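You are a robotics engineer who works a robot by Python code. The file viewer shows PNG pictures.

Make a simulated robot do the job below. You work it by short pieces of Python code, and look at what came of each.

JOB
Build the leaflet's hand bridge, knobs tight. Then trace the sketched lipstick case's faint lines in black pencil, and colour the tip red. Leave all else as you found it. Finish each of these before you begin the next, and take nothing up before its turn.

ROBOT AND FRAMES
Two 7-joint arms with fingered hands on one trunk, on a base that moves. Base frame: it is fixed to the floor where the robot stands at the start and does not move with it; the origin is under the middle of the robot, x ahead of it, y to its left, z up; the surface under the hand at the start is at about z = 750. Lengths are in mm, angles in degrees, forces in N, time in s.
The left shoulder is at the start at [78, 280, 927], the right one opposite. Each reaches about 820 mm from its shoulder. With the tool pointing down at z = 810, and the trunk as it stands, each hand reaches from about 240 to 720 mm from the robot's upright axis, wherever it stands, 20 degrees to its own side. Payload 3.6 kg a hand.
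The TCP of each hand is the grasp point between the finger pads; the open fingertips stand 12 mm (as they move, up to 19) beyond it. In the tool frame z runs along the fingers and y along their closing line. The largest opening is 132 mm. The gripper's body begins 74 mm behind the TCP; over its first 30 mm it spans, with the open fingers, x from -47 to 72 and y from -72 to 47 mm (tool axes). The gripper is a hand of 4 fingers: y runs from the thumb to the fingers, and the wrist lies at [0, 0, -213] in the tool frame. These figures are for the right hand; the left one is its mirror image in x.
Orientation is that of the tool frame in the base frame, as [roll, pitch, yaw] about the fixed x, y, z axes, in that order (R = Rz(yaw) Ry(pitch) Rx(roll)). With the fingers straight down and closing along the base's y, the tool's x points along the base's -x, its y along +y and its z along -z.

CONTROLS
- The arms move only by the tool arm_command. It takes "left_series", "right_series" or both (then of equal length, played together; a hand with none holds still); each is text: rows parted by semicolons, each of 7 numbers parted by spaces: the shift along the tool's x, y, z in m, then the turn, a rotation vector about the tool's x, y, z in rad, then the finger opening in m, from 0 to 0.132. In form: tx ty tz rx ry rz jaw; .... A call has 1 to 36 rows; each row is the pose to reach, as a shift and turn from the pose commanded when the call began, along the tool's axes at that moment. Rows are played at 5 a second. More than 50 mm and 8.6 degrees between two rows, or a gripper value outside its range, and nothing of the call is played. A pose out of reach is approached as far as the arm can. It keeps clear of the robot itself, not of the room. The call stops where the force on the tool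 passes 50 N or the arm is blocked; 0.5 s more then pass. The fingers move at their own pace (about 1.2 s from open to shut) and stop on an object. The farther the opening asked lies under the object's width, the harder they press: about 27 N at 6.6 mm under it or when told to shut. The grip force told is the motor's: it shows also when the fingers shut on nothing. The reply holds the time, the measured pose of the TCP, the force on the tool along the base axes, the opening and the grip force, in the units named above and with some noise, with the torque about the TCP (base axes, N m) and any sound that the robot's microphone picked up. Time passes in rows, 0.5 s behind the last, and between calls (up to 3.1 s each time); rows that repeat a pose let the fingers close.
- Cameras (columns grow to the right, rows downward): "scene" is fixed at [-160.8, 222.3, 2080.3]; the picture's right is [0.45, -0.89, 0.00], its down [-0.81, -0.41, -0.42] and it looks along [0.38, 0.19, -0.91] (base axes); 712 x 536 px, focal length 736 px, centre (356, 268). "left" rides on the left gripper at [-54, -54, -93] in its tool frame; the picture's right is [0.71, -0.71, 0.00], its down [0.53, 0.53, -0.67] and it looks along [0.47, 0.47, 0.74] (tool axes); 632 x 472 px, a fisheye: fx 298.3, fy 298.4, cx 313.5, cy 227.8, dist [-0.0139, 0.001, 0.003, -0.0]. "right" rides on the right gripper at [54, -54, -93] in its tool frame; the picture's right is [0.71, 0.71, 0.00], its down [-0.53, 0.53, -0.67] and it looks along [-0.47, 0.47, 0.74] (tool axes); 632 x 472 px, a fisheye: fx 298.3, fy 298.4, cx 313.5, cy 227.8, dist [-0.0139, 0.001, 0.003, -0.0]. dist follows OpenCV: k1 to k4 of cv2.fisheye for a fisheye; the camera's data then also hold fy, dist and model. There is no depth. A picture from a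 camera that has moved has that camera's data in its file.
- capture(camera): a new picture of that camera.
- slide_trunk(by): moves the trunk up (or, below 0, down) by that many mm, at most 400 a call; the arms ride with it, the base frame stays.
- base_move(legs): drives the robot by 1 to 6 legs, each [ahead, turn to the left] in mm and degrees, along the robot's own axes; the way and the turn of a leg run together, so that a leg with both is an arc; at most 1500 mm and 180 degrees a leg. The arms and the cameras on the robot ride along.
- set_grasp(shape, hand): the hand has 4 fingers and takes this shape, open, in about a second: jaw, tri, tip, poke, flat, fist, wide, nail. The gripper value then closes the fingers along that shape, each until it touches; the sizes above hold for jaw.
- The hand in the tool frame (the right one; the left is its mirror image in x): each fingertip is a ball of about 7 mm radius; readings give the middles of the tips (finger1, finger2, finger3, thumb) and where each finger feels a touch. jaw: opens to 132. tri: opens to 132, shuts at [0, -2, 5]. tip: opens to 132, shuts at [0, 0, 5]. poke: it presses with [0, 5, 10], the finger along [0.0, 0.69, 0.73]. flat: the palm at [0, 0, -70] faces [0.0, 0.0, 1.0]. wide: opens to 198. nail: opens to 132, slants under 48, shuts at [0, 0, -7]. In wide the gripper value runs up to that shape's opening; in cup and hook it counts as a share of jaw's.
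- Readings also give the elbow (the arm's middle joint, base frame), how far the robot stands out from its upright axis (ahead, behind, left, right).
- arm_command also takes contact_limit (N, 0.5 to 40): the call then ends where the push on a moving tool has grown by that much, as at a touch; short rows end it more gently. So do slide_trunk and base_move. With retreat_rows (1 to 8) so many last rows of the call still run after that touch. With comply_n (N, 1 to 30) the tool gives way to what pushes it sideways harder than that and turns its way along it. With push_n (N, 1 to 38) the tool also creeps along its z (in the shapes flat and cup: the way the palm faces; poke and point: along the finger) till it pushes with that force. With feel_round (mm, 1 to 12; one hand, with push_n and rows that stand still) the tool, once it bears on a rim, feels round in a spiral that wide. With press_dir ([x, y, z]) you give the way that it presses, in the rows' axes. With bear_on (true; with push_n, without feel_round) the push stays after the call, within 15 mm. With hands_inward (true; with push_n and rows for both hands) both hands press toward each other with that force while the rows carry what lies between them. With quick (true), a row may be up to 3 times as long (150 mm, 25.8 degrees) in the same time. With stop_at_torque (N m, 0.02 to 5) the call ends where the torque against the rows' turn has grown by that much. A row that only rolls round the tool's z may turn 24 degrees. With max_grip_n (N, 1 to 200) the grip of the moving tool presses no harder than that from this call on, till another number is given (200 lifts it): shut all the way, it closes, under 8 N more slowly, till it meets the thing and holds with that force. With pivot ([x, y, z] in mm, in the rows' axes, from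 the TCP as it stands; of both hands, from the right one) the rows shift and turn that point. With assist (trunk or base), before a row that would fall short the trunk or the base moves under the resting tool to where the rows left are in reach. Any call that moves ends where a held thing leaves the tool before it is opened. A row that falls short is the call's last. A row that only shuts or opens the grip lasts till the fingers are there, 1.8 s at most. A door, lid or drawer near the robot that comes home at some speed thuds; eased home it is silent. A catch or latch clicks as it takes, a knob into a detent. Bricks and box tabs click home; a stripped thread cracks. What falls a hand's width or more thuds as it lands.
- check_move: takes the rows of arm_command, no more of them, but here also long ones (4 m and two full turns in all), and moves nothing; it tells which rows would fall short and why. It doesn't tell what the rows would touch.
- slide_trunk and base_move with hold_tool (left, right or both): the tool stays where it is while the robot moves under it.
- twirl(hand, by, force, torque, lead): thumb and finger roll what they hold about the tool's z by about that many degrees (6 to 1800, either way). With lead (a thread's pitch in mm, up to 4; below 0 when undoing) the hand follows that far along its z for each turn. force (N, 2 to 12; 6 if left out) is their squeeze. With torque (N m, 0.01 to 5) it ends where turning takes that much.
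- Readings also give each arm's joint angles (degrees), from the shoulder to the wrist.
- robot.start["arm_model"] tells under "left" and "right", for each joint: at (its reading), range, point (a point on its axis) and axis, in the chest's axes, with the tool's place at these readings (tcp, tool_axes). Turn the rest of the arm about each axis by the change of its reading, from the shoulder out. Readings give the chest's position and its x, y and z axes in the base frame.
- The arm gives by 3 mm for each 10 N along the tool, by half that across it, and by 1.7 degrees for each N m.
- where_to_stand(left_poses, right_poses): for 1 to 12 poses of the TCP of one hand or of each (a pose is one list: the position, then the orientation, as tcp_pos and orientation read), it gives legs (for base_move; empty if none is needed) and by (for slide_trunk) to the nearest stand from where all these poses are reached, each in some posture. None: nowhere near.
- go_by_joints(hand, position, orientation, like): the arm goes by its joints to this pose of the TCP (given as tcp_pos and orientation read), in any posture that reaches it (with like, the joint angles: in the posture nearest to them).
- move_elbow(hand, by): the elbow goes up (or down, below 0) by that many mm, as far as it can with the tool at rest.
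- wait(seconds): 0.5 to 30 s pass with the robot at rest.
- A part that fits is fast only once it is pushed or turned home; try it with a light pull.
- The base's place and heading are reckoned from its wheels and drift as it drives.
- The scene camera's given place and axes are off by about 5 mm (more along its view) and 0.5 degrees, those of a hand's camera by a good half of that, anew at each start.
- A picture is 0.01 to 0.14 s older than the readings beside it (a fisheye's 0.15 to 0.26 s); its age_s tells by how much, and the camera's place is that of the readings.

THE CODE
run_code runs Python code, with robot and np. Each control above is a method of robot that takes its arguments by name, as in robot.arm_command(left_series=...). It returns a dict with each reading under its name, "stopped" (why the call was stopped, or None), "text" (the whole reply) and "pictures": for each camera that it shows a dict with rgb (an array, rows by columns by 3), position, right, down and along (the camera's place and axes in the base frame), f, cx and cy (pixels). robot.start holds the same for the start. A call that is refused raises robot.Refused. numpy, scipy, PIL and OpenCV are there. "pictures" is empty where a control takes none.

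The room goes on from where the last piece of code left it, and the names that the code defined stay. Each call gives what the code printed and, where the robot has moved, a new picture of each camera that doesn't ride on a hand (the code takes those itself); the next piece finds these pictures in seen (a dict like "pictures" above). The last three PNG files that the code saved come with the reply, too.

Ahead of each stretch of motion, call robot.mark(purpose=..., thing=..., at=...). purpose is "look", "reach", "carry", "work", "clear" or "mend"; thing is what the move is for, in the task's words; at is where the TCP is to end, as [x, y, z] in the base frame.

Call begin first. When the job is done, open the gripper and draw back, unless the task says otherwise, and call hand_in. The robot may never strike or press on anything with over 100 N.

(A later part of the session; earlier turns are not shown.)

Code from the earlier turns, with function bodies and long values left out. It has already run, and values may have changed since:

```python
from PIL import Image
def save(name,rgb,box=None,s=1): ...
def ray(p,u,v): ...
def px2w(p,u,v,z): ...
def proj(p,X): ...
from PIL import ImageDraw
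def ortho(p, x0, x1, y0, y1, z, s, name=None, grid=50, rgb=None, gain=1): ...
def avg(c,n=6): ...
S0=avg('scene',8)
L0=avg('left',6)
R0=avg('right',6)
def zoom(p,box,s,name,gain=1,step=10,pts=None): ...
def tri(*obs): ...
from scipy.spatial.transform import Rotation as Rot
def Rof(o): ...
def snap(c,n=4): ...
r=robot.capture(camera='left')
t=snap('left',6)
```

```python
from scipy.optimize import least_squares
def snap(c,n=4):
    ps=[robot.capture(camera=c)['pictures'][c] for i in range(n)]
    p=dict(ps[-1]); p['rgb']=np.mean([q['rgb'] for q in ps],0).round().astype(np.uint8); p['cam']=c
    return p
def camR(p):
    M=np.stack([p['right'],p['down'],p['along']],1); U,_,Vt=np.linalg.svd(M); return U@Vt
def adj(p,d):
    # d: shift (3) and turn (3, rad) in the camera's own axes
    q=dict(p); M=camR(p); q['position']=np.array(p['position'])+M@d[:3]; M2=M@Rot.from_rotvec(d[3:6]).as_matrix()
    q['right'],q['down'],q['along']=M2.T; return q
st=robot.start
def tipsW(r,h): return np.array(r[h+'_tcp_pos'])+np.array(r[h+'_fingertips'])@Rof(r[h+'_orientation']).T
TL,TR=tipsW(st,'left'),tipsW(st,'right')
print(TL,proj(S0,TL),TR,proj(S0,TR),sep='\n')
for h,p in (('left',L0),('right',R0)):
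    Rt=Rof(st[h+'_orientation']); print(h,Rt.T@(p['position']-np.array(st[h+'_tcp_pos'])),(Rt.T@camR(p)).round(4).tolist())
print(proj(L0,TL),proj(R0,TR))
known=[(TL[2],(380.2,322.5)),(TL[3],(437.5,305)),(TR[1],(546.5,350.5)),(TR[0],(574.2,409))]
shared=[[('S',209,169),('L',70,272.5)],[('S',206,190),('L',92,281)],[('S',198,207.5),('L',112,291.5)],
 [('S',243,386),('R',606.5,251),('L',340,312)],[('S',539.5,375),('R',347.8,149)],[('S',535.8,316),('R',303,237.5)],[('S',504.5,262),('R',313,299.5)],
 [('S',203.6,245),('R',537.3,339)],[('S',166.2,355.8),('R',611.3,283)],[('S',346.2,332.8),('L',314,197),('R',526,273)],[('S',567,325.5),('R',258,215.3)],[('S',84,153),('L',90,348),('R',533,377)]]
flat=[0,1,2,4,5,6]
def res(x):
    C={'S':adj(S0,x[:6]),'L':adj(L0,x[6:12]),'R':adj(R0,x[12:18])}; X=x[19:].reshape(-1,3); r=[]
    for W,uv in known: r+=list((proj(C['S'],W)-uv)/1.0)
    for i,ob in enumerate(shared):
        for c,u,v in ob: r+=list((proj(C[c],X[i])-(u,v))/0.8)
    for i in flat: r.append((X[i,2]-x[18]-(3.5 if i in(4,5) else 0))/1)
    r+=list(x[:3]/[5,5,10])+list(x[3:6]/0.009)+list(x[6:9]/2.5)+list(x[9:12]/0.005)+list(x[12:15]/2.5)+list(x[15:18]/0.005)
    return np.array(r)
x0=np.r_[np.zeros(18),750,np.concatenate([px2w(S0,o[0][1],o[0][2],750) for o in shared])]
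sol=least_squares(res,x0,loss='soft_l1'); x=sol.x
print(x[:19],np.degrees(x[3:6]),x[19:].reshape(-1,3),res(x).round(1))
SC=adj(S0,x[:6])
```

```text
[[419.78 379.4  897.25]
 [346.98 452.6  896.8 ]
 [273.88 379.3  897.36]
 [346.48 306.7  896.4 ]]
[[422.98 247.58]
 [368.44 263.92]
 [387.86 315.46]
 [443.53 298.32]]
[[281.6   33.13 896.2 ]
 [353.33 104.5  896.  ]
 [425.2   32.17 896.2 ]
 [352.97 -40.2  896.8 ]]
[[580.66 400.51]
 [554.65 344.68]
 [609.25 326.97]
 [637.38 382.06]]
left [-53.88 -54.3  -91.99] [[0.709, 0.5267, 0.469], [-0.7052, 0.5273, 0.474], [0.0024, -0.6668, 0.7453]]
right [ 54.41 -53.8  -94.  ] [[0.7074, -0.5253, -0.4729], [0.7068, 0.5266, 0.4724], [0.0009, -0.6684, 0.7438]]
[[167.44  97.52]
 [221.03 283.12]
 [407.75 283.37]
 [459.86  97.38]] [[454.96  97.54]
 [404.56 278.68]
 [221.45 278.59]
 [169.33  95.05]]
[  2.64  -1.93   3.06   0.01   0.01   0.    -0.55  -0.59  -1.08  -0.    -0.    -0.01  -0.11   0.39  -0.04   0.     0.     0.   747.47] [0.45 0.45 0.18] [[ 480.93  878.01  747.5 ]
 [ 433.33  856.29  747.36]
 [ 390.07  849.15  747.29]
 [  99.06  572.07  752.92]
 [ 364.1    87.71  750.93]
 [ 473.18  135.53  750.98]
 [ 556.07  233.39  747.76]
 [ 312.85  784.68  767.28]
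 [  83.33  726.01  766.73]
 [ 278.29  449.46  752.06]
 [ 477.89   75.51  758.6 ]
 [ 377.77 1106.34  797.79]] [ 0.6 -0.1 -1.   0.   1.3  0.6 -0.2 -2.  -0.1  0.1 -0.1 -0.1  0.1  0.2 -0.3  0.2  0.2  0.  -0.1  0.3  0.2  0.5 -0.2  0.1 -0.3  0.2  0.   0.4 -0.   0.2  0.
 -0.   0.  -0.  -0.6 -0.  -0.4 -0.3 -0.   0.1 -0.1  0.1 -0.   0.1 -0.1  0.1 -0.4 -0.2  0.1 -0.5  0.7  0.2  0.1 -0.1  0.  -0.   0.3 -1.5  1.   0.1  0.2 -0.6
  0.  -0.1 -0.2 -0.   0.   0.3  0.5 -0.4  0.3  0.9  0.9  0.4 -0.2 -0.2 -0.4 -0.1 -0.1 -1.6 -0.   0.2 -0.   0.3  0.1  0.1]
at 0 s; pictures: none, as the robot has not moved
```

```python
ortho(SC,0,440,540,920,765,2.6,'a.png',20)
zoom(S0,(135,262,185,327),14,'b.png',1.5,5)
zoom(S0,(160,210,275,265),10,'c.png',1.5,5)
print('desk corners',px2w(SC,112,367,748),px2w(SC,200,104,748),px2w(SC,711,472,748))
print('cab',px2w(SC,112,252,798),px2w(SC,174,84,798))
LC=adj(L0,x[6:12]);RC=adj(R0,x[12:18])
for (a,b,s) in [((14,262),(0,286),(202,30)),((23,271),(0,305),(192,38))]:
    n=np.cross(ray(LC,*a),ray(LC,*b)); d=ray(SC,*s); t=n@(LC['position']-SC['position'])/(n@d); print('elbow',SC['position']+t*d)
print(tri((SC,229,122),(LC,19,266)))
```

```text
desk corners [ 23.14 812.3  748.  ] [619.15 984.81 748.  ] [ 333.2  -246.83  748.  ]
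cab [209.78 922.38 798.  ] [ 610.82 1034.95  798.  ]
elbow [ 579.8   888.83 1060.42]
elbow [ 589.69  927.13 1011.92]
(array([574.4, 875.4, 799.7]), [1.5, 1.5])
at 0 s; pictures: a.png, b.png, c.png
```

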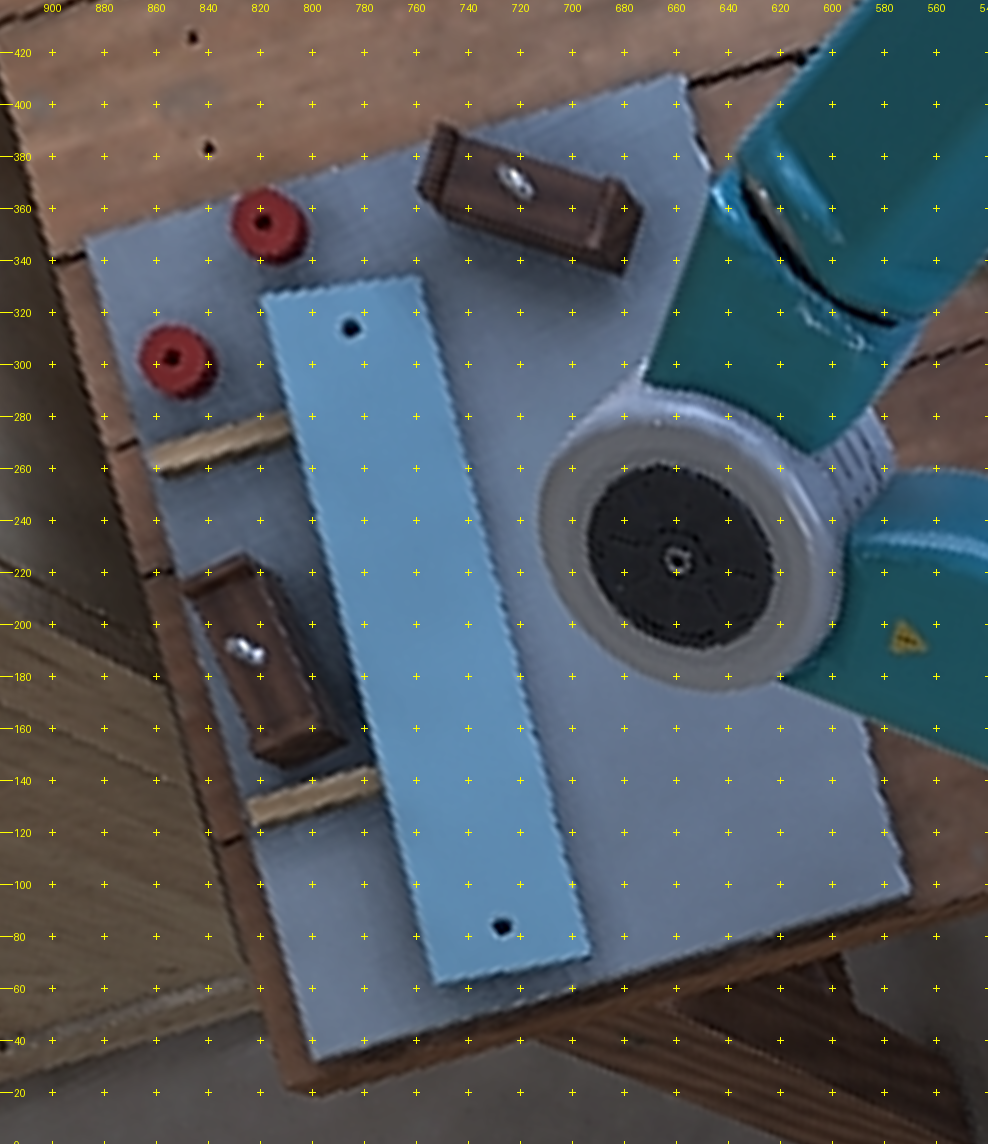

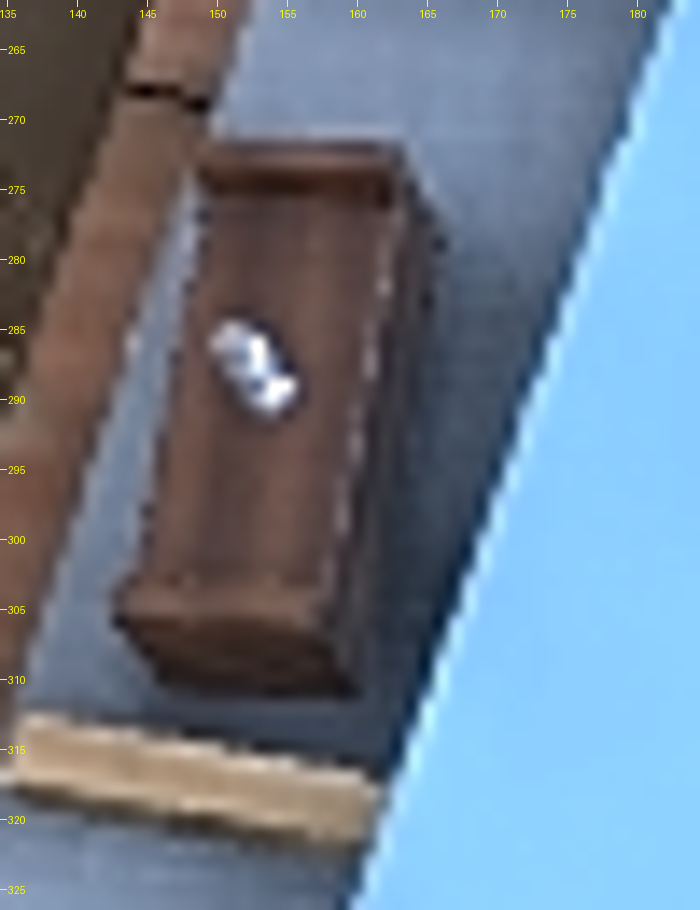

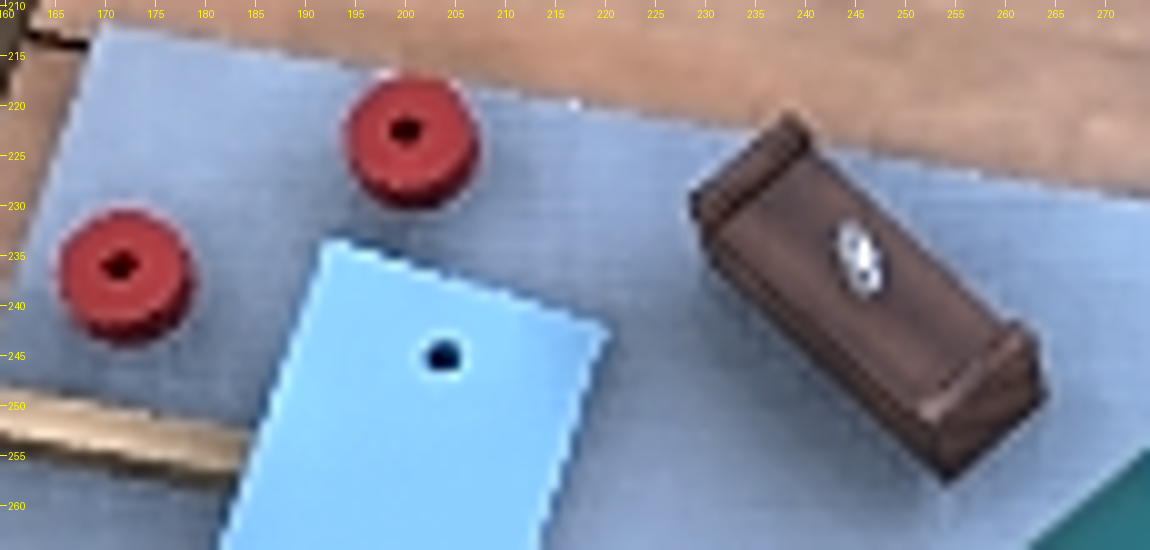

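```python
TH=16.3
def Rz(a): return Rot.from_euler('z',a,degrees=True).as_matrix()
def Rx(a): return Rot.from_euler('x',a,degrees=True).as_matrix()
def Ry(a): return Rot.from_euler('y',a,degrees=True).as_matrix()
DOWN=np.diag([-1.,1,-1])
def down(yaw): return Rz(yaw)@DOWN
def uv2w(u,v,z): return Rz(TH)@np.array([u,v,z],float)
def w2uv(X): return Rz(-TH)@np.array(X,float)
def rowstr(p0,R0,poses):
    out=[]
    for p,R,g in poses:
        t=R0.T@(np.array(p)-p0)/1000; w=Rot.from_matrix(R0.T@R).as_rotvec()
        out.append(' '.join('%.5f'%a for a in list(t)+list(w)+[g/1000]))
    return '; '.join(out)
def hyp(h,stand,poses):
    # poses given in desk axes (u,v,z, R in desk axes) for a robot that stands at (u,v,heading to the desk)
    su,sv,sh=stand; M=Rz(-sh)
    ps=[(M@(np.array(p,float)-[su,sv,0]),M@R,100) for p,R in poses]
    s=rowstr(np.array(st[h+'_tcp_pos']),Rof(st[h+'_orientation']),ps)
    return robot.check_move(**{h+'_series':s})['text']
stand=(-10,440,0)
print(hyp('left',stand,[((450,620,850),down(-60)),((548,581,830),down(-124)),((548,581,775),down(-124)),((522,575,775),down(-90)),((405,734,850),down(-90)),((405,734,775),down(-90)),((285,575,800),down(-180)),((285,575,775),down(-180)),((403,670,830),down(-135)),((403,670,770),down(-135)),((403,575,790),down(-135)),((570,686,765),down(-135)),((530,734,765),down(-135)),((285,575,800),down(-135))]))
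print(hyp('right',stand,[((403,520,850),down(0)),((403,575,800),down(0)),((480,575,800),down(0)),((330,575,800),down(0))]))
print(hyp('right',stand,[((440,170,850),down(0)),((440,170,760),down(0)),((265,230,760),down(45))]))
```

```text
every row is in reach
left fingertips at the last pose, as now bent (base frame): [[243.0, 83.0, 796.0], [347.0, 83.0, 796.0], [347.0, 187.0, 796.0], [243.0, 187.0, 796.0]]
right hand would fall short: row 2, 3, 4 (row 2: the arm would meet the robot's body; short by 10.0 mm and 0.0 degrees; the last pose is in reach with the trunk moved by -50.0 mm; with assist the robot looks for a place from which the rows are in reach)
right fingertips at the last pose, as now bent (base frame): [[267.0, 135.0, 797.0], [339.0, 207.0, 797.0], [411.0, 135.0, 797.0], [339.0, 62.0, 797.0]]
right hand would fall short: row 3 (row 3: joint 4, 6 at its end (1 is at the shoulder); short by 38.0 mm and 10.0 degrees; another posture of the arm reaches the last pose; with assist the robot looks for a place from which the rows are in reach)
right fingertips at the last pose, as now bent (base frame): [[223.0, -261.0, 757.0], [223.0, -159.0, 757.0], [325.0, -159.0, 757.0], [326.0, -262.0, 757.0]]
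at 0 s; pictures: scene
```

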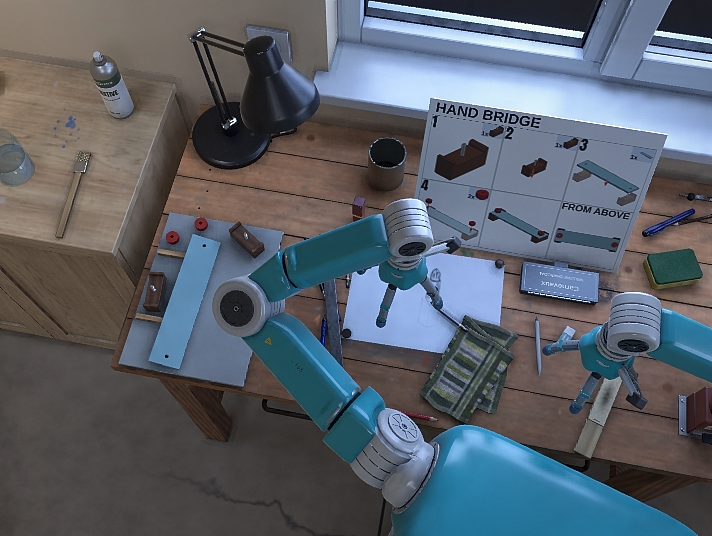

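```python
def short(t): return ' | '.join(l for l in t.split('\n') if 'fingertips' not in l)
for stand in [(-40,460,0),(-40,500,0),(-70,480,0)]:
    print(stand)
    print(short(hyp('left',stand,[((450,620,850),down(-60)),((548,581,830),down(-124)),((548,581,775),down(-124)),((522,575,775),down(-90)),((405,734,850),down(-90)),((405,734,775),down(-90)),((285,575,800),down(-180)),((285,575,775),down(-180)),((403,670,830),down(-135)),((403,670,770),down(-135)),((403,575,790),down(-135)),((570,686,765),down(-135)),((530,734,765),down(-135)),((285,575,800),down(-135))])))
    T=Rx(35)@down(0)
    print(short(hyp('right',stand,[((403,520,850),T),((403,575,800),T),((460,575,800),T),((350,575,800),T)])))
    print(short(hyp('right',stand,[((440,170,850),down(0)),((440,170,760),down(0)),((265,220,760),down(45))])))
print(Rx(35)@down(0))
zoom(S0,(385,395,455,435),12,'a.png',1.4,5)
print(w2uv(px2w(SC,438,420,752)),w2uv(px2w(SC,403,413,752)), w2uv(px2w(LC,527,120,752)),w2uv(px2w(LC,434,219,752)),w2uv(px2w(RC,535,151,752)),w2uv(px2w(RC,576,208,752)))
```

```text
(-40, 460, 0)
left hand would fall short: row 8, 9 (row 8: the arm would meet the other arm; short by 16.0 mm and 0.0 degrees; another posture of the arm reaches the last pose; with assist the robot looks for a place from which the rows are in reach)
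every row is in reach
right hand would fall short: row 3 (row 3: joint 4, 6 at its end (1 is at the shoulder); short by 6.0 mm and 1.0 degrees; another posture of the arm reaches the last pose; with assist the robot looks for a place from which the rows are in reach)
(-40, 500, 0)
left hand would fall short: row 7, 8, 9, 14 (row 7: the arm would meet the other arm; short by 62.0 mm and 28.0 degrees; the last pose is in reach with the trunk moved by -100.0 mm; with assist the robot looks for a place from which the rows are in reach)
every row is in reach
right hand would fall short: row 3 (row 3: joint 4, 6 at its end (1 is at the shoulder); short by 6.0 mm and 1.0 degrees; another posture of the arm reaches the last pose; with assist the robot looks for a place from which the rows are in reach)
(-70, 480, 0)
left hand would fall short: row 7, 8, 9, 14 (row 7: the arm would meet the other arm; short by 29.0 mm and 13.0 degrees; the last pose is in reach with the trunk moved by -100.0 mm; with assist the robot looks for a place from which the rows are in reach)
every row is in reach
every row is in reach
[[-1.    0.    0.  ]
 [ 0.    0.82  0.57]
 [ 0.    0.57 -0.82]]
[256.88 158.29 752.  ] [258.47 222.82 752.  ] [257.4  160.39 752.  ] [261.55 312.82 752.  ] [258.51 158.28 752.  ] [261.42 308.74 752.  ]
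at 0 s; pictures: scene, a.png
```

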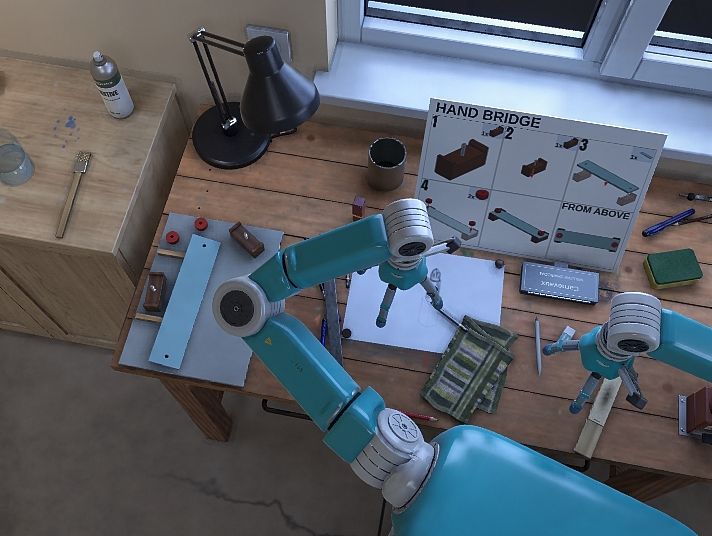

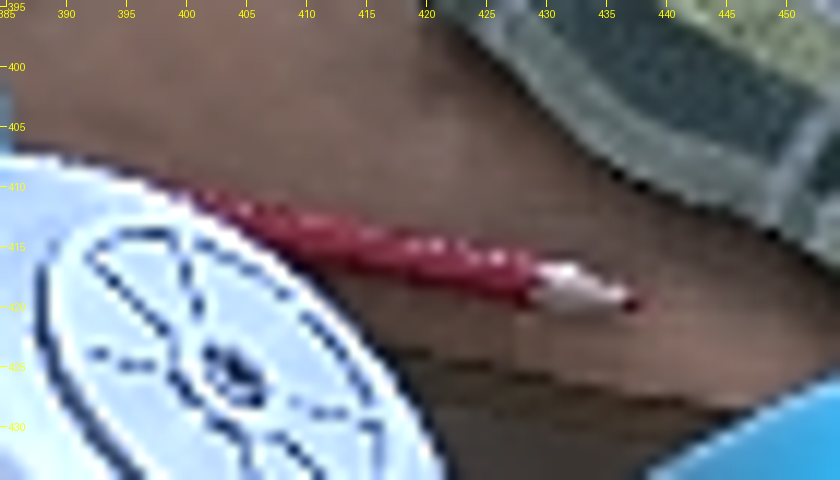

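```python
def show(r,hs=('left','right')):
    print('stopped:',r.get('stopped'),'clock',r.get('clock'))
    for h in hs:
        print(h,r[h+'_tcp_pos'],r[h+'_orientation'],'F',r[h+'_ft_force'],'M',r[h+'_moment'],'w',r[h+'_gripper_width'],'gf',r[h+'_gripper_force'])
        print('   tips',r[h+'_fingertips'],'J',r[h+'_joint angles'],'elbow',r[h+'_elbow'])
    known=('clock','left_','right_','trunk travel','robot x','stands out','chest')
    for l in r['text'].split('\n'):
        if not l.startswith(known): print('  >',l)
stp=uv2w(-55,470,0)
robot.mark(purpose='reach',thing='hand bridge parts',at=(stp+Rz(TH)@np.array([347,379.6,902])).round().tolist())
r=robot.base_move(legs=[[-80,106.3],[511,0],[0,-90]])
print(r['text']); print(stp, list(r['pictures']))
last=r
```

```text
clock: 11.4
left_tcp_pos: [-20.3, 918.7, 902.4]
left_orientation: [-180.0, -0.1, -158.3]
left_ft_force: [0.0, -1.0, -0.5]
left_moment: [-0.01, -0.01, 0.0]
left_gripper_width: 132.2
left_gripper_force: 0.0
left_shape: jaw
left_fingertips: [[-72.8, -0.2, 4.5], [0.0, 73.0, 5.2], [73.1, -0.3, 4.9], [0.5, -72.9, 5.6]]
left_joint angles: [60.1, 93.1, -11.1, 121.9, 117.0, -114.8, 144.2]
left_elbow: [-251.7, 1036.0, 983.3]
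right_tcp_pos: [113.3, 596.5, 902.4]
right_orientation: [-180.0, -0.1, -158.3]
right_ft_force: [0.1, -0.3, -0.3]
right_moment: [-0.01, 0.0, 0.0]
right_gripper_width: 131.9
right_gripper_force: 0.0
right_shape: jaw
right_fingertips: [[71.8, 0.6, 5.2], [0.2, 72.1, 5.4], [-71.8, -0.1, 5.2], [0.3, -72.6, 4.6]]
right_joint angles: [108.1, 18.4, -47.2, 96.3, 100.6, -114.7, 14.4]
right_elbow: [241.1, 367.3, 987.1]
trunk travel left (down, up): [-200.0, 476.0]
robot x, y, heading: [-202.8, 435.2, 21.9]
stands out: [448.0, 260.0, 640.0, 345.0]
chest position: [-165.7, 452.2, 923.0]
chest axes: [[0.9124, 0.363, -0.1891], [-0.3696, 0.9292, -0.0001], [0.1757, 0.07, 0.9819]]
[-184.7   435.67    0.  ] []
at 11 s; pictures: scene
```

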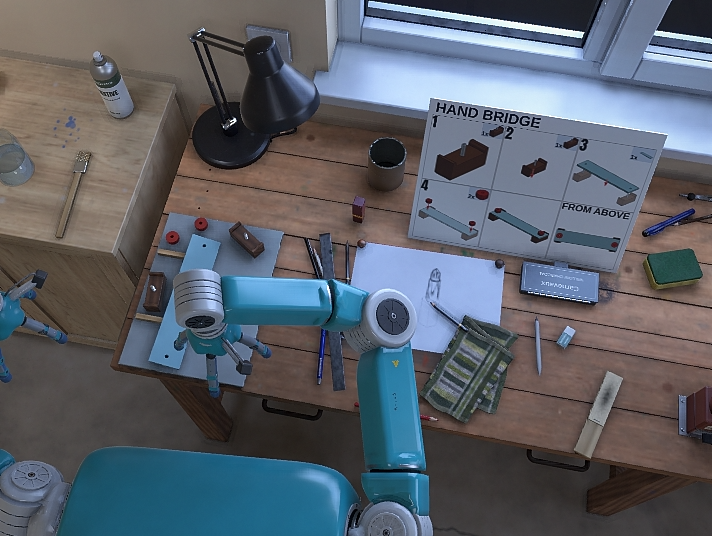

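```python
S1=snap('scene',8); L1=snap('left',5); R1=snap('right',5)
print(S1['position'],S1['along'])
TL,TR=tipsW(last,'left'),tipsW(last,'right')
pp=np.r_[proj(SC,TL),proj(SC,TR)]; print(pp)
zoom(S1,(0,260,290,410),4.4,'a.png',1.2,10,pp)
zoom(R1,(0,0,632,472),2.2,'b.png',1.2,20)
zoom(S1,(290,215,520,400),5,'c.png',1.1,10)
```

```text
[-160.8  222.3 2080.3] [ 0.38  0.19 -0.91]
[[ 30.71 295.8 ]
 [-23.06 331.92]
 [  7.06 376.73]
 [ 61.52 338.98]
 [216.22 389.91]
 [181.13 345.39]
 [230.07 309.24]
 [266.18 352.02]]
at 11 s; pictures: a.png, b.png, c.png
```

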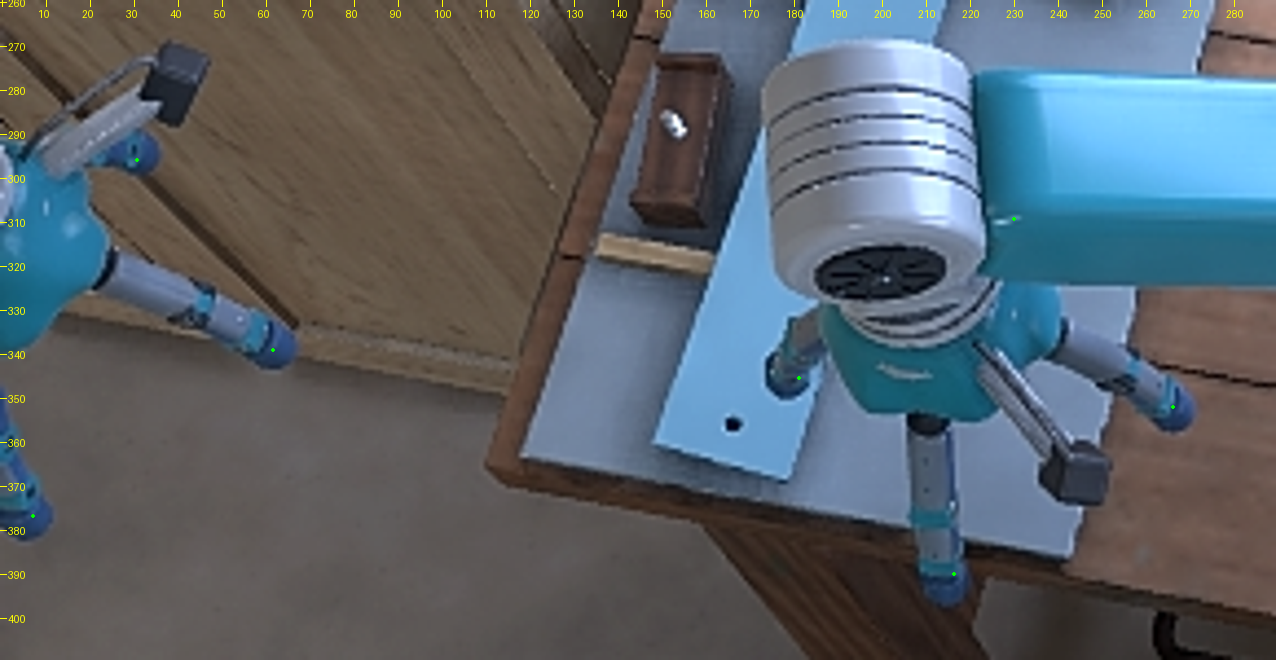

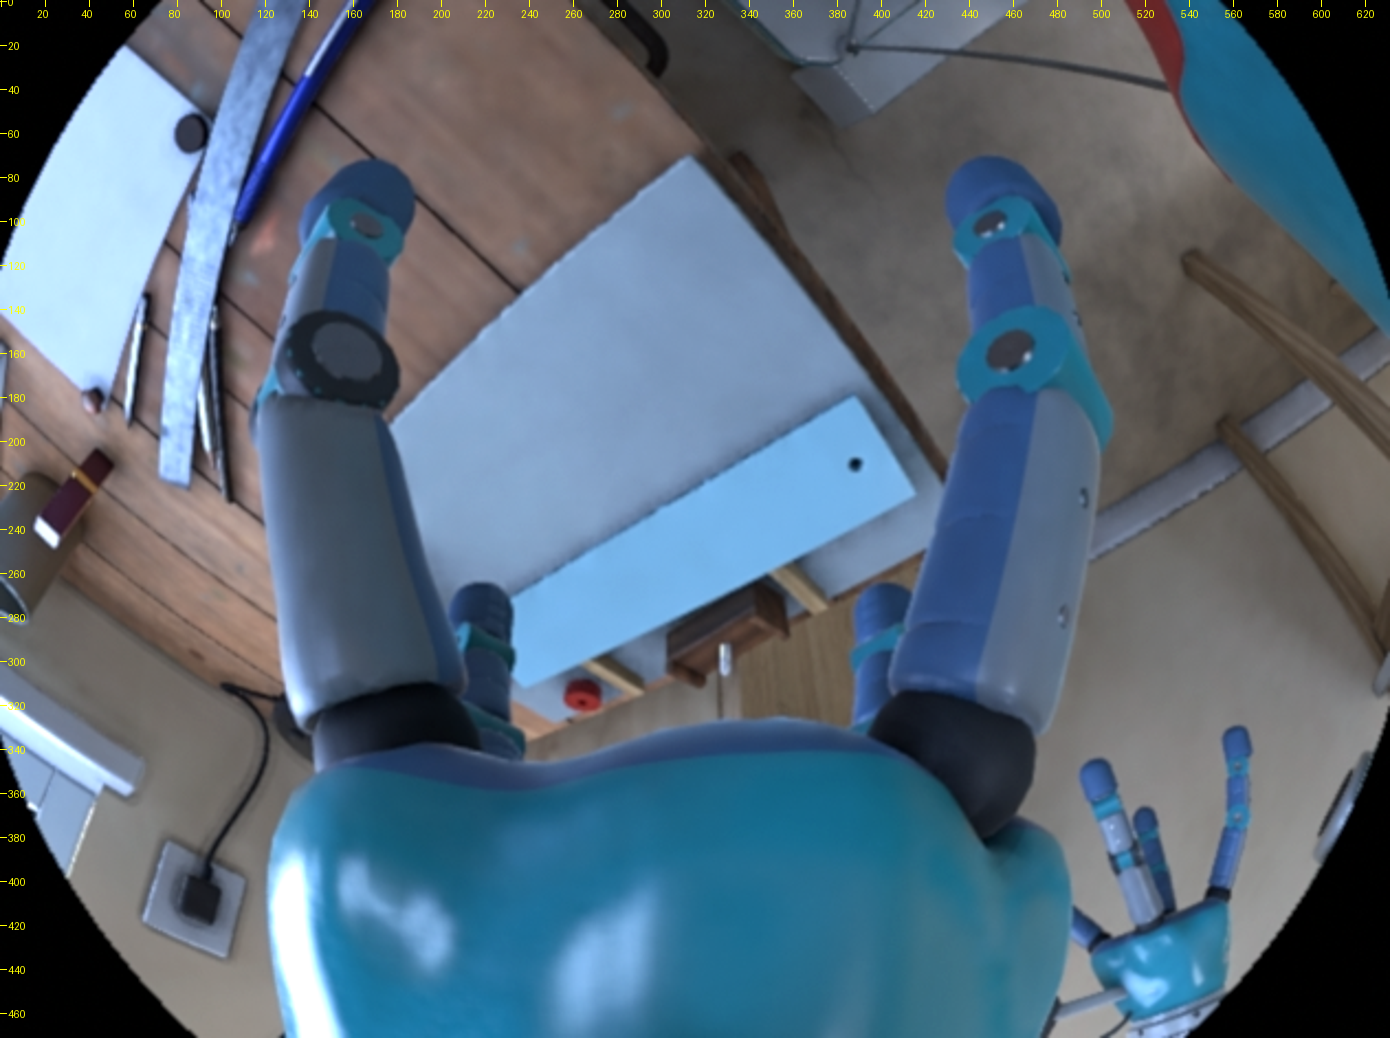

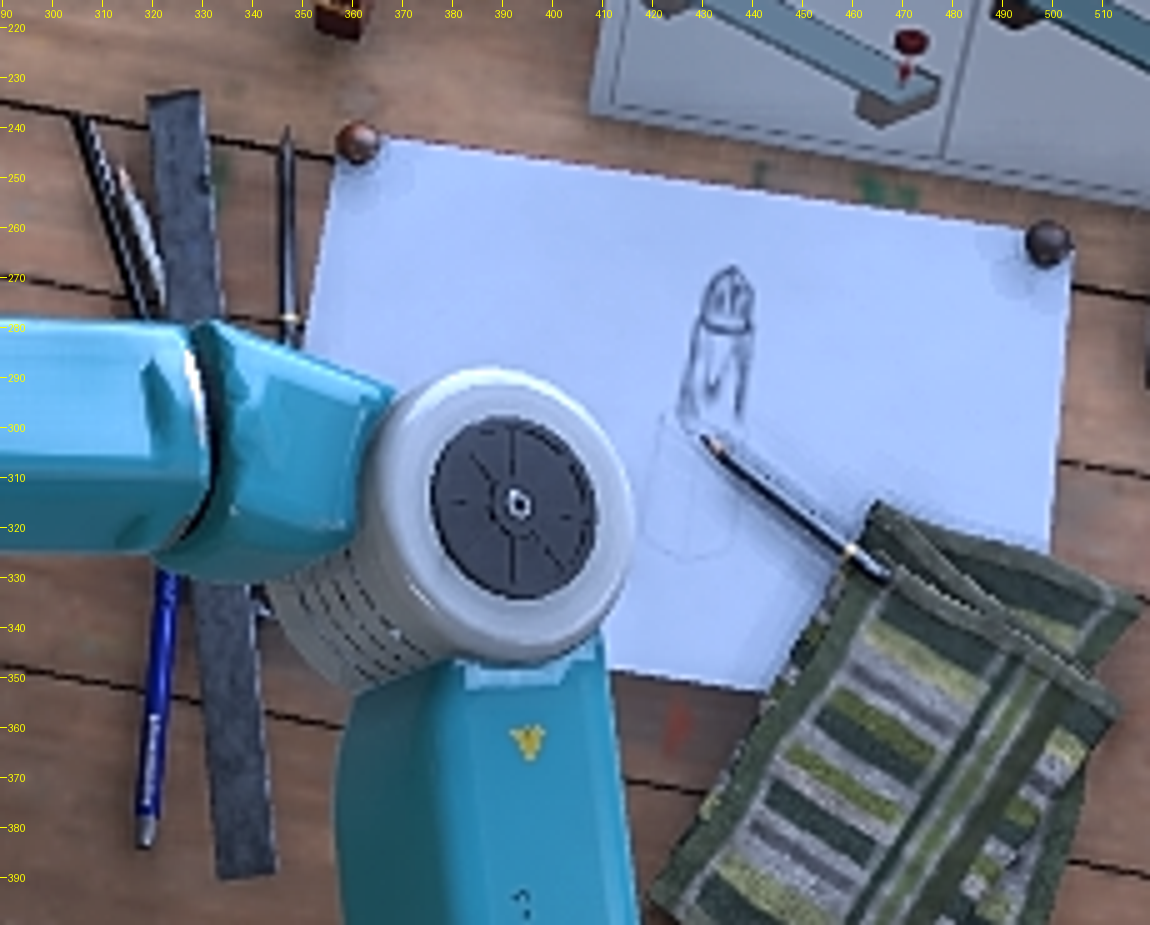

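```python
for h,p in (('left',L1),('right',R1)):
    Rt=Rof(last[h+'_orientation']); print(h,p['position'],Rt.T@(p['position']-np.array(last[h+'_tcp_pos'])),(Rt.T@camR(p)).round(4).tolist())
known=[(TL[0],(31,294.5)),(TL[2],(6.5,377)),(TL[3],(62,338.5)),(TR[0],(214,392.5)),(TR[1],(178.5,345.3)),(TR[3],(266.5,353))]
shared=[[('S',243,386),('R',313,70)],[('S',166.2,355.8),('R',388,210.4)],[('S',346.2,332.8),('R',85.6,59.7)],[('S',361,243),('R',41.3,181.5)],
 [('S',171.4,236),('R',264,318)],[('S',179,368.3),('R',388.7,179.5)],[('S',148,360),('R',415.3,224)],[('S',151.2,285.6),('R',329,305)],[('S',192.3,233),('R',237,311.5)],[('S',346.8,239.5),('R',58,193.5)]]
def res(x):
    C={'S':adj(SC,x[:6]),'R':adj(R1,x[6:12])}; X=x[12:].reshape(-1,3); r=[]
    for W,uv in known: r+=list((proj(C['S'],W)-uv)/1.0)
    for i,ob in enumerate(shared):
        for c,u,v in ob: r+=list((proj(C[c],X[i])-(u,v))/0.8)
    M=camR(SC); t=M@x[:3]; w=M@x[3:6]
    r+=list(t/[8,8,3])+list(w/[0.003,0.003,0.015])+list(x[6:9]/2)+list(x[9:12]/0.005)
    return np.array(r)
x0=np.r_[np.zeros(12),np.concatenate([px2w(SC,o[0][1],o[0][2],760) for o in shared])]
sol=least_squares(res,x0,loss='soft_l1'); x=sol.x
print(x[:12],x[12:].reshape(-1,3),res(x).round(1))
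SC1=adj(SC,x[:6])
def sc(p): 
    q=dict(SC1); q['rgb']=p['rgb']; return q
print('A stud base',px2w(SC1,246.3,237.8,777),'B',px2w(SC1,154,289.5,777),'holes',px2w(SC1,203.6,245,765),px2w(SC1,166.2,355.8,765))
print('A bottom corners',px2w(SC1,254.3,257.7,752),px2w(SC1,264.3,249,752))

from scipy.spatial.transform import Slerp
from scipy.interpolate import PchipInterpolator, CubicSpline
def pose(h,r=None):
    r=r or last; return np.array(r[h+'_tcp_pos'],float),Rof(r[h+'_orientation'])
def path(h,wps,v=30,w=7.5,n=None,g0=None,start=None):
    # smooth path from the present pose through wps [(p,R,grip)], eased at both ends
    p0,R0=start or pose(h); g0=GR[h] if g0 is None else g0
    P=[p0]+[np.array(a[0],float) for a in wps]; Rs=[R0]+[a[1] for a in wps]; G=[g0]+[a[2] for a in wps]
    seg=[max(np.linalg.norm(P[i+1]-P[i])/v,np.degrees(Rot.from_matrix(Rs[i].T@Rs[i+1]).magnitude())/w,abs(G[i+1]-G[i])/25,0.05) for i in range(len(wps))]
    T=np.r_[0,np.cumsum(seg)]; fp=PchipInterpolator(T,np.array(P)); sl=Slerp(T,Rot.from_matrix(np.array(Rs)))
    N=n or max(1,int(np.ceil(T[-1]+1.5)))
    a=min(1.5/N,0.4); tt=np.arange(1,N+1)/N
    s=np.where(tt<a,tt**2/(2*a*(1-a)),np.where(tt>1-a,1-(1-tt)**2/(2*a*(1-a)),(tt-a/2)/(1-a)))*T[-1]; s=np.clip(s,0,T[-1])
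    return [(fp(t),sl(t).as_matrix(),float(np.clip(np.interp(t,T,G),0,132))) for t in s]
GR={'left':132.,'right':132.}
def series(**ps):
    N=max(len(v) for v in ps.values())
    return {h+'_series':rowstr(*pose(h),v+[v[-1]]*(N-len(v))) for h,v in ps.items()}
def go(left=None,right=None,quiet=False,**kw):
    global last
    ps={h:v for h,v in (('left',left),('right',right)) if v is not None}
    r=robot.arm_command(**series(**ps),**kw); last=r
    for h,v in ps.items(): GR[h]=v[-1][2]
    if not quiet: show(r,tuple(ps))
    return r
def chk(left=None,right=None):
    ps={h:v for h,v in (('left',left),('right',right)) if v is not None}
    print([len(v) for v in ps.values()],short(robot.check_move(**series(**ps))['text']))
W1=(uv2w(395,715,865),down(-60),110)
WR=(uv2w(370,340,880),Rz(TH)@Rx(30)@down(0),132)
pl=path('left',[W1]); pr=path('right',[WR],n=len(pl))
chk(pl,pr)
A0=px2w(SC1,246.3,237.8,777)
chk(pl+[(A0+[0,0,50],down(-110.2),100),(A0,down(-110.2),100),(uv2w(522,575,777),down(-75.6),100),(uv2w(405,734,800),down(-156),100),(uv2w(285,575,777),down(-75.6),100)],pr)
chk(pl+[(A0+[0,0,50],down(-200.2),100),(A0,down(-200.2),100),(uv2w(522,575,777),down(-165.6),100),(uv2w(405,734,800),down(-66),100),(uv2w(285,575,777),down(-165.6),100)],pr)
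```

```text
left [ 48.9 888.5 993.3] [-52.97 -53.65 -90.99] [[0.7069, 0.5279, 0.4708], [-0.7073, 0.5263, 0.4719], [0.0013, -0.6666, 0.7454]]
right [ 82.6 527.7 993.4] [ 54.12 -52.57 -90.91] [[0.7065, -0.5269, -0.4724], [0.7077, 0.5253, 0.4725], [-0.0008, -0.6682, 0.744]]
[ 2.93 -2.12  0.65  0.   -0.   -0.01  0.31  0.46  0.22 -0.    0.   -0.  ] [[102.25 574.5  746.3 ]
 [ 85.13 727.23 762.51]
 [282.65 450.51 747.31]
 [467.39 510.59 750.17]
 [302.65 855.08 764.71]
 [ 75.26 693.48 759.42]
 [ 61.81 750.05 769.85]
 [185.35 817.69 792.76]
 [325.8  818.36 770.22]
 [464.8  541.1  742.72]] [-0.4  0.9 -0.1 -0.7 -1.   0.3  1.3 -1.9  2.   0.5 -1.  -0.1 -0.4  0.  -0.1 -0.1  0.  -0.   0.  -0.  -0.1 -0.3  0.  -0.2  0.   0.   0.   0.   0.  -0.   0.
  0.   0.   0.4 -0.1  0.2  0.  -0.1  0.  -0.   0.1 -0.1  0.1 -0.   0.3 -0.1  0.2  0.   0.3  0.2  0.1  0.2  0.4 -0.2  0.1 -0.1 -0.1  0.4  0.2  0.2  0.1 -0.2
  0.4 -0.4]
A stud base [362.17 713.94 777.  ] B [184.84 815.68 777.  ] holes [314.35 786.47 765.  ] [ 84.65 726.25 765.  ]
A bottom corners [340.35 686.39 752.  ] [366.38 678.19 752.  ]
[13, 13] every row is in reach
[18, 13] every row is in reach
[18, 13] left hand would fall short: row 14, 15, 16, 17, 18 (row 14: joint 5, 7 at its end (1 is at the shoulder); short by 78.0 mm and 84.0 degrees; the last pose is in reach with the trunk moved by 100.0 mm; with assist the robot looks for a place from which the rows are in reach)
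at 11 s; pictures: scene
```

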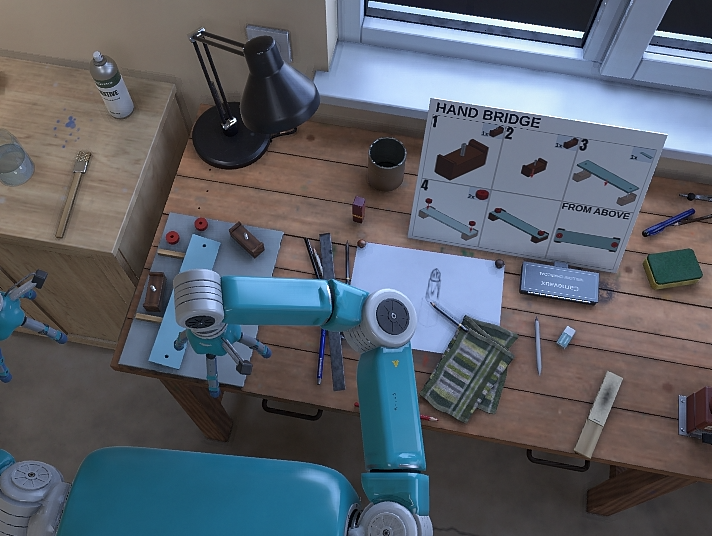

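```python
robot.mark(purpose='reach',thing='first block of the hand bridge',at=[362,714,780])
r=go(pl,pr)
print(pl[-1][0],pr[-1][0])
L2=snap('left',5); R2=snap('right',5)
for h,p in (('left',L2),('right',R2)):
    Rt=Rof(last[h+'_orientation']); print(h,p['position'],Rt.T@(p['position']-np.array(last[h+'_tcp_pos'])))
zoom(L2,(0,0,632,472),2.2,'a.png',1.2,20)
zoom(R2,(0,0,632,472),2,'b.png',1.2,20)
```

```text
stopped: None clock 15.3
left [176.2, 796.0, 866.0] [180.0, -0.1, 120.1] F [-0.1, 0.3, 0.3] M [-0.02, 0.0, -0.02] w 107.6 gf 0.1
   tips [[-61.0, -0.8, 4.4], [0.7, 61.2, 4.7], [61.1, 0.2, 5.1], [-0.4, -62.2, 4.9]] J [101.9, 58.8, -62.7, 99.4, 104.0, -102.5, 73.9] elbow [-44.3, 969.8, 1015.1]
right [257.6, 429.6, 881.6] [150.1, 0.0, -164.0] F [-0.7, 0.1, 0.3] M [0.02, -0.01, -0.02] w 131.9 gf 0.0
   tips [[71.8, 0.6, 5.2], [0.2, 72.1, 5.4], [-71.8, -0.1, 5.2], [0.3, -72.6, 4.6]] J [76.3, 69.3, -32.6, 117.9, 111.0, -85.9, -15.2] elbow [254.0, 68.7, 940.4]
  > left joints allow a turn about the tool's z of: [240.0, -100.0]
  > right joints allow a turn about the tool's z of: [200.0, -160.0]
[178.45 797.12 865.  ] [259.7  430.18 880.  ]
left [157.3 722.8 958.7] [-53.69 -53.06 -92.79]
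right [233.2 325.9 934.2] [ 52.04 -54.36 -91.94]
at 15 s; pictures: scene, a.png, b.png
```

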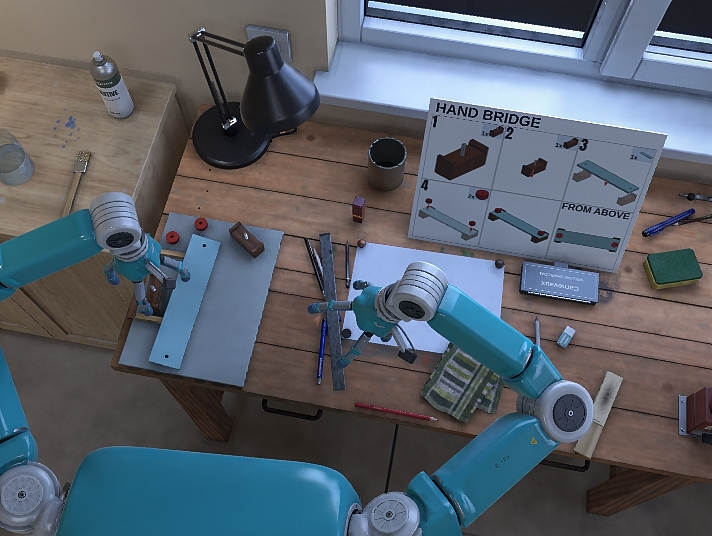

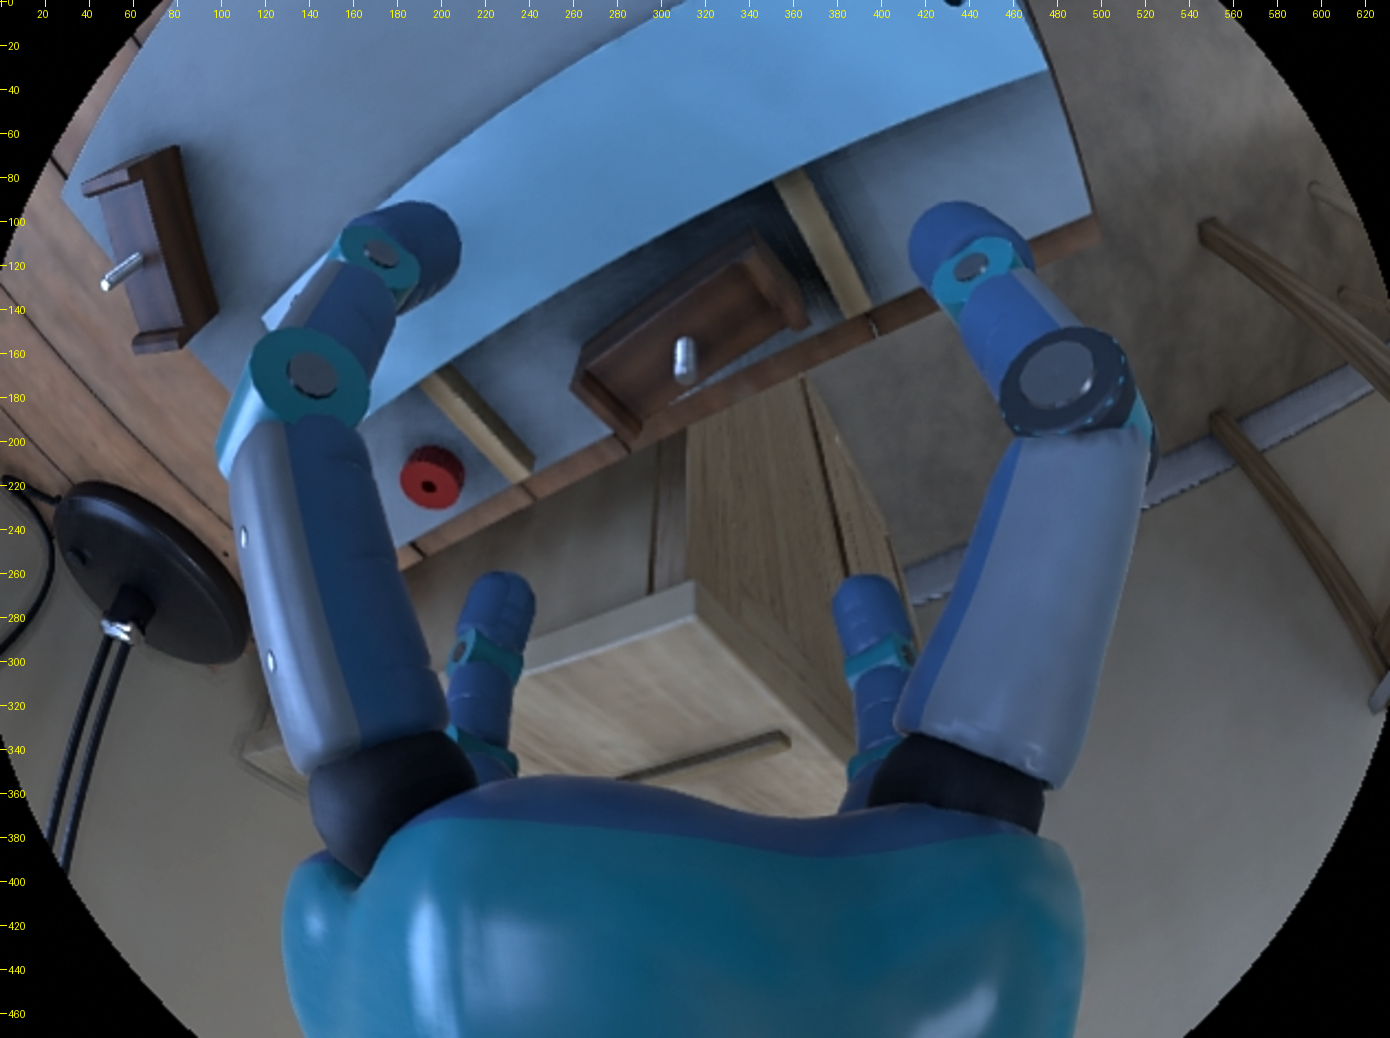

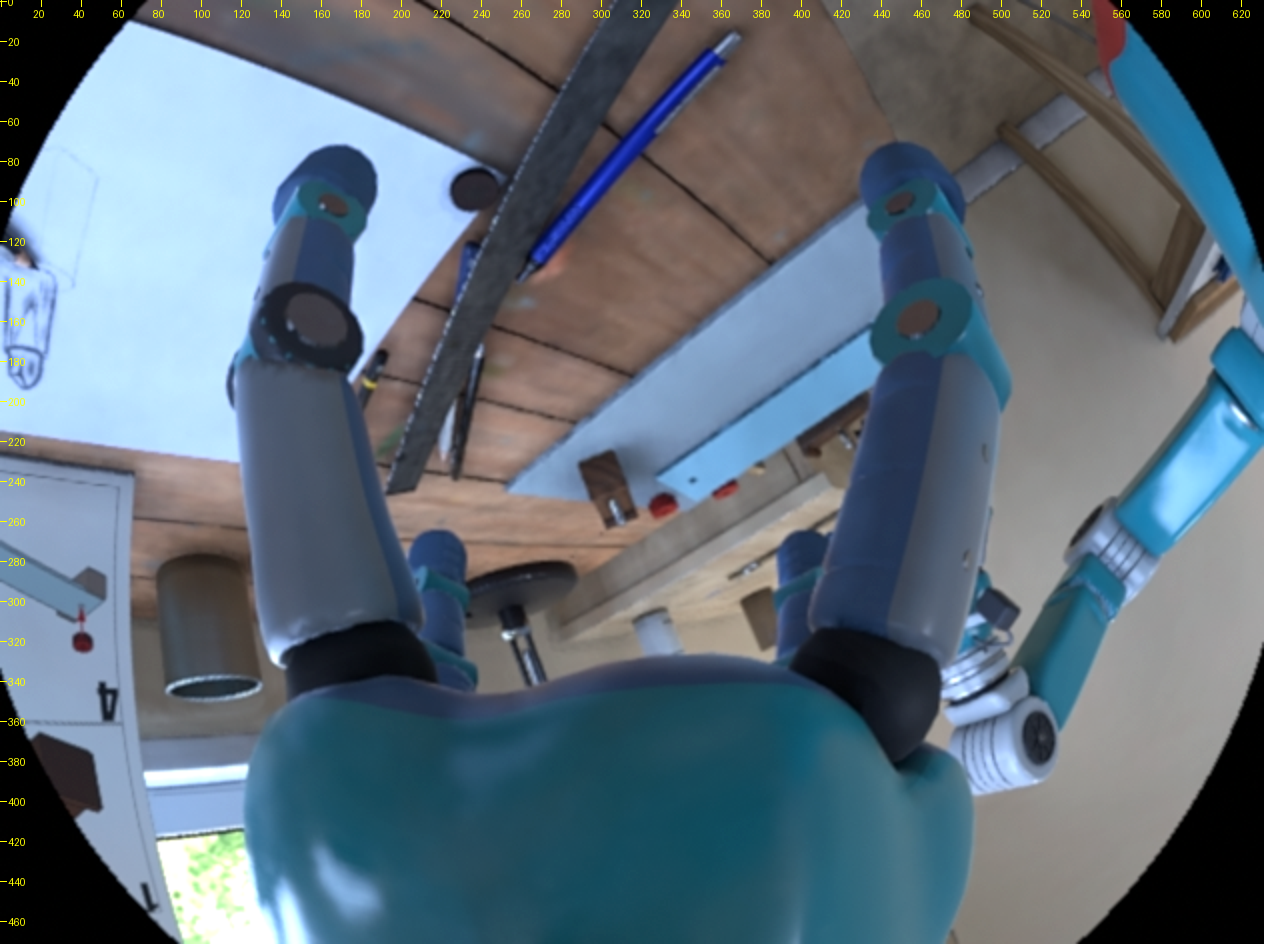

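```python
zoom(L2,(245,85,385,215),8,'a.png',2.2,10)
zoom(L2,(20,55,120,175),9,'b.png',1.8,10)
zoom(R2,(275,205,395,275),9,'c.png',1.3,10)
```

```text
at 15 s; pictures: a.png, b.png, c.png
```

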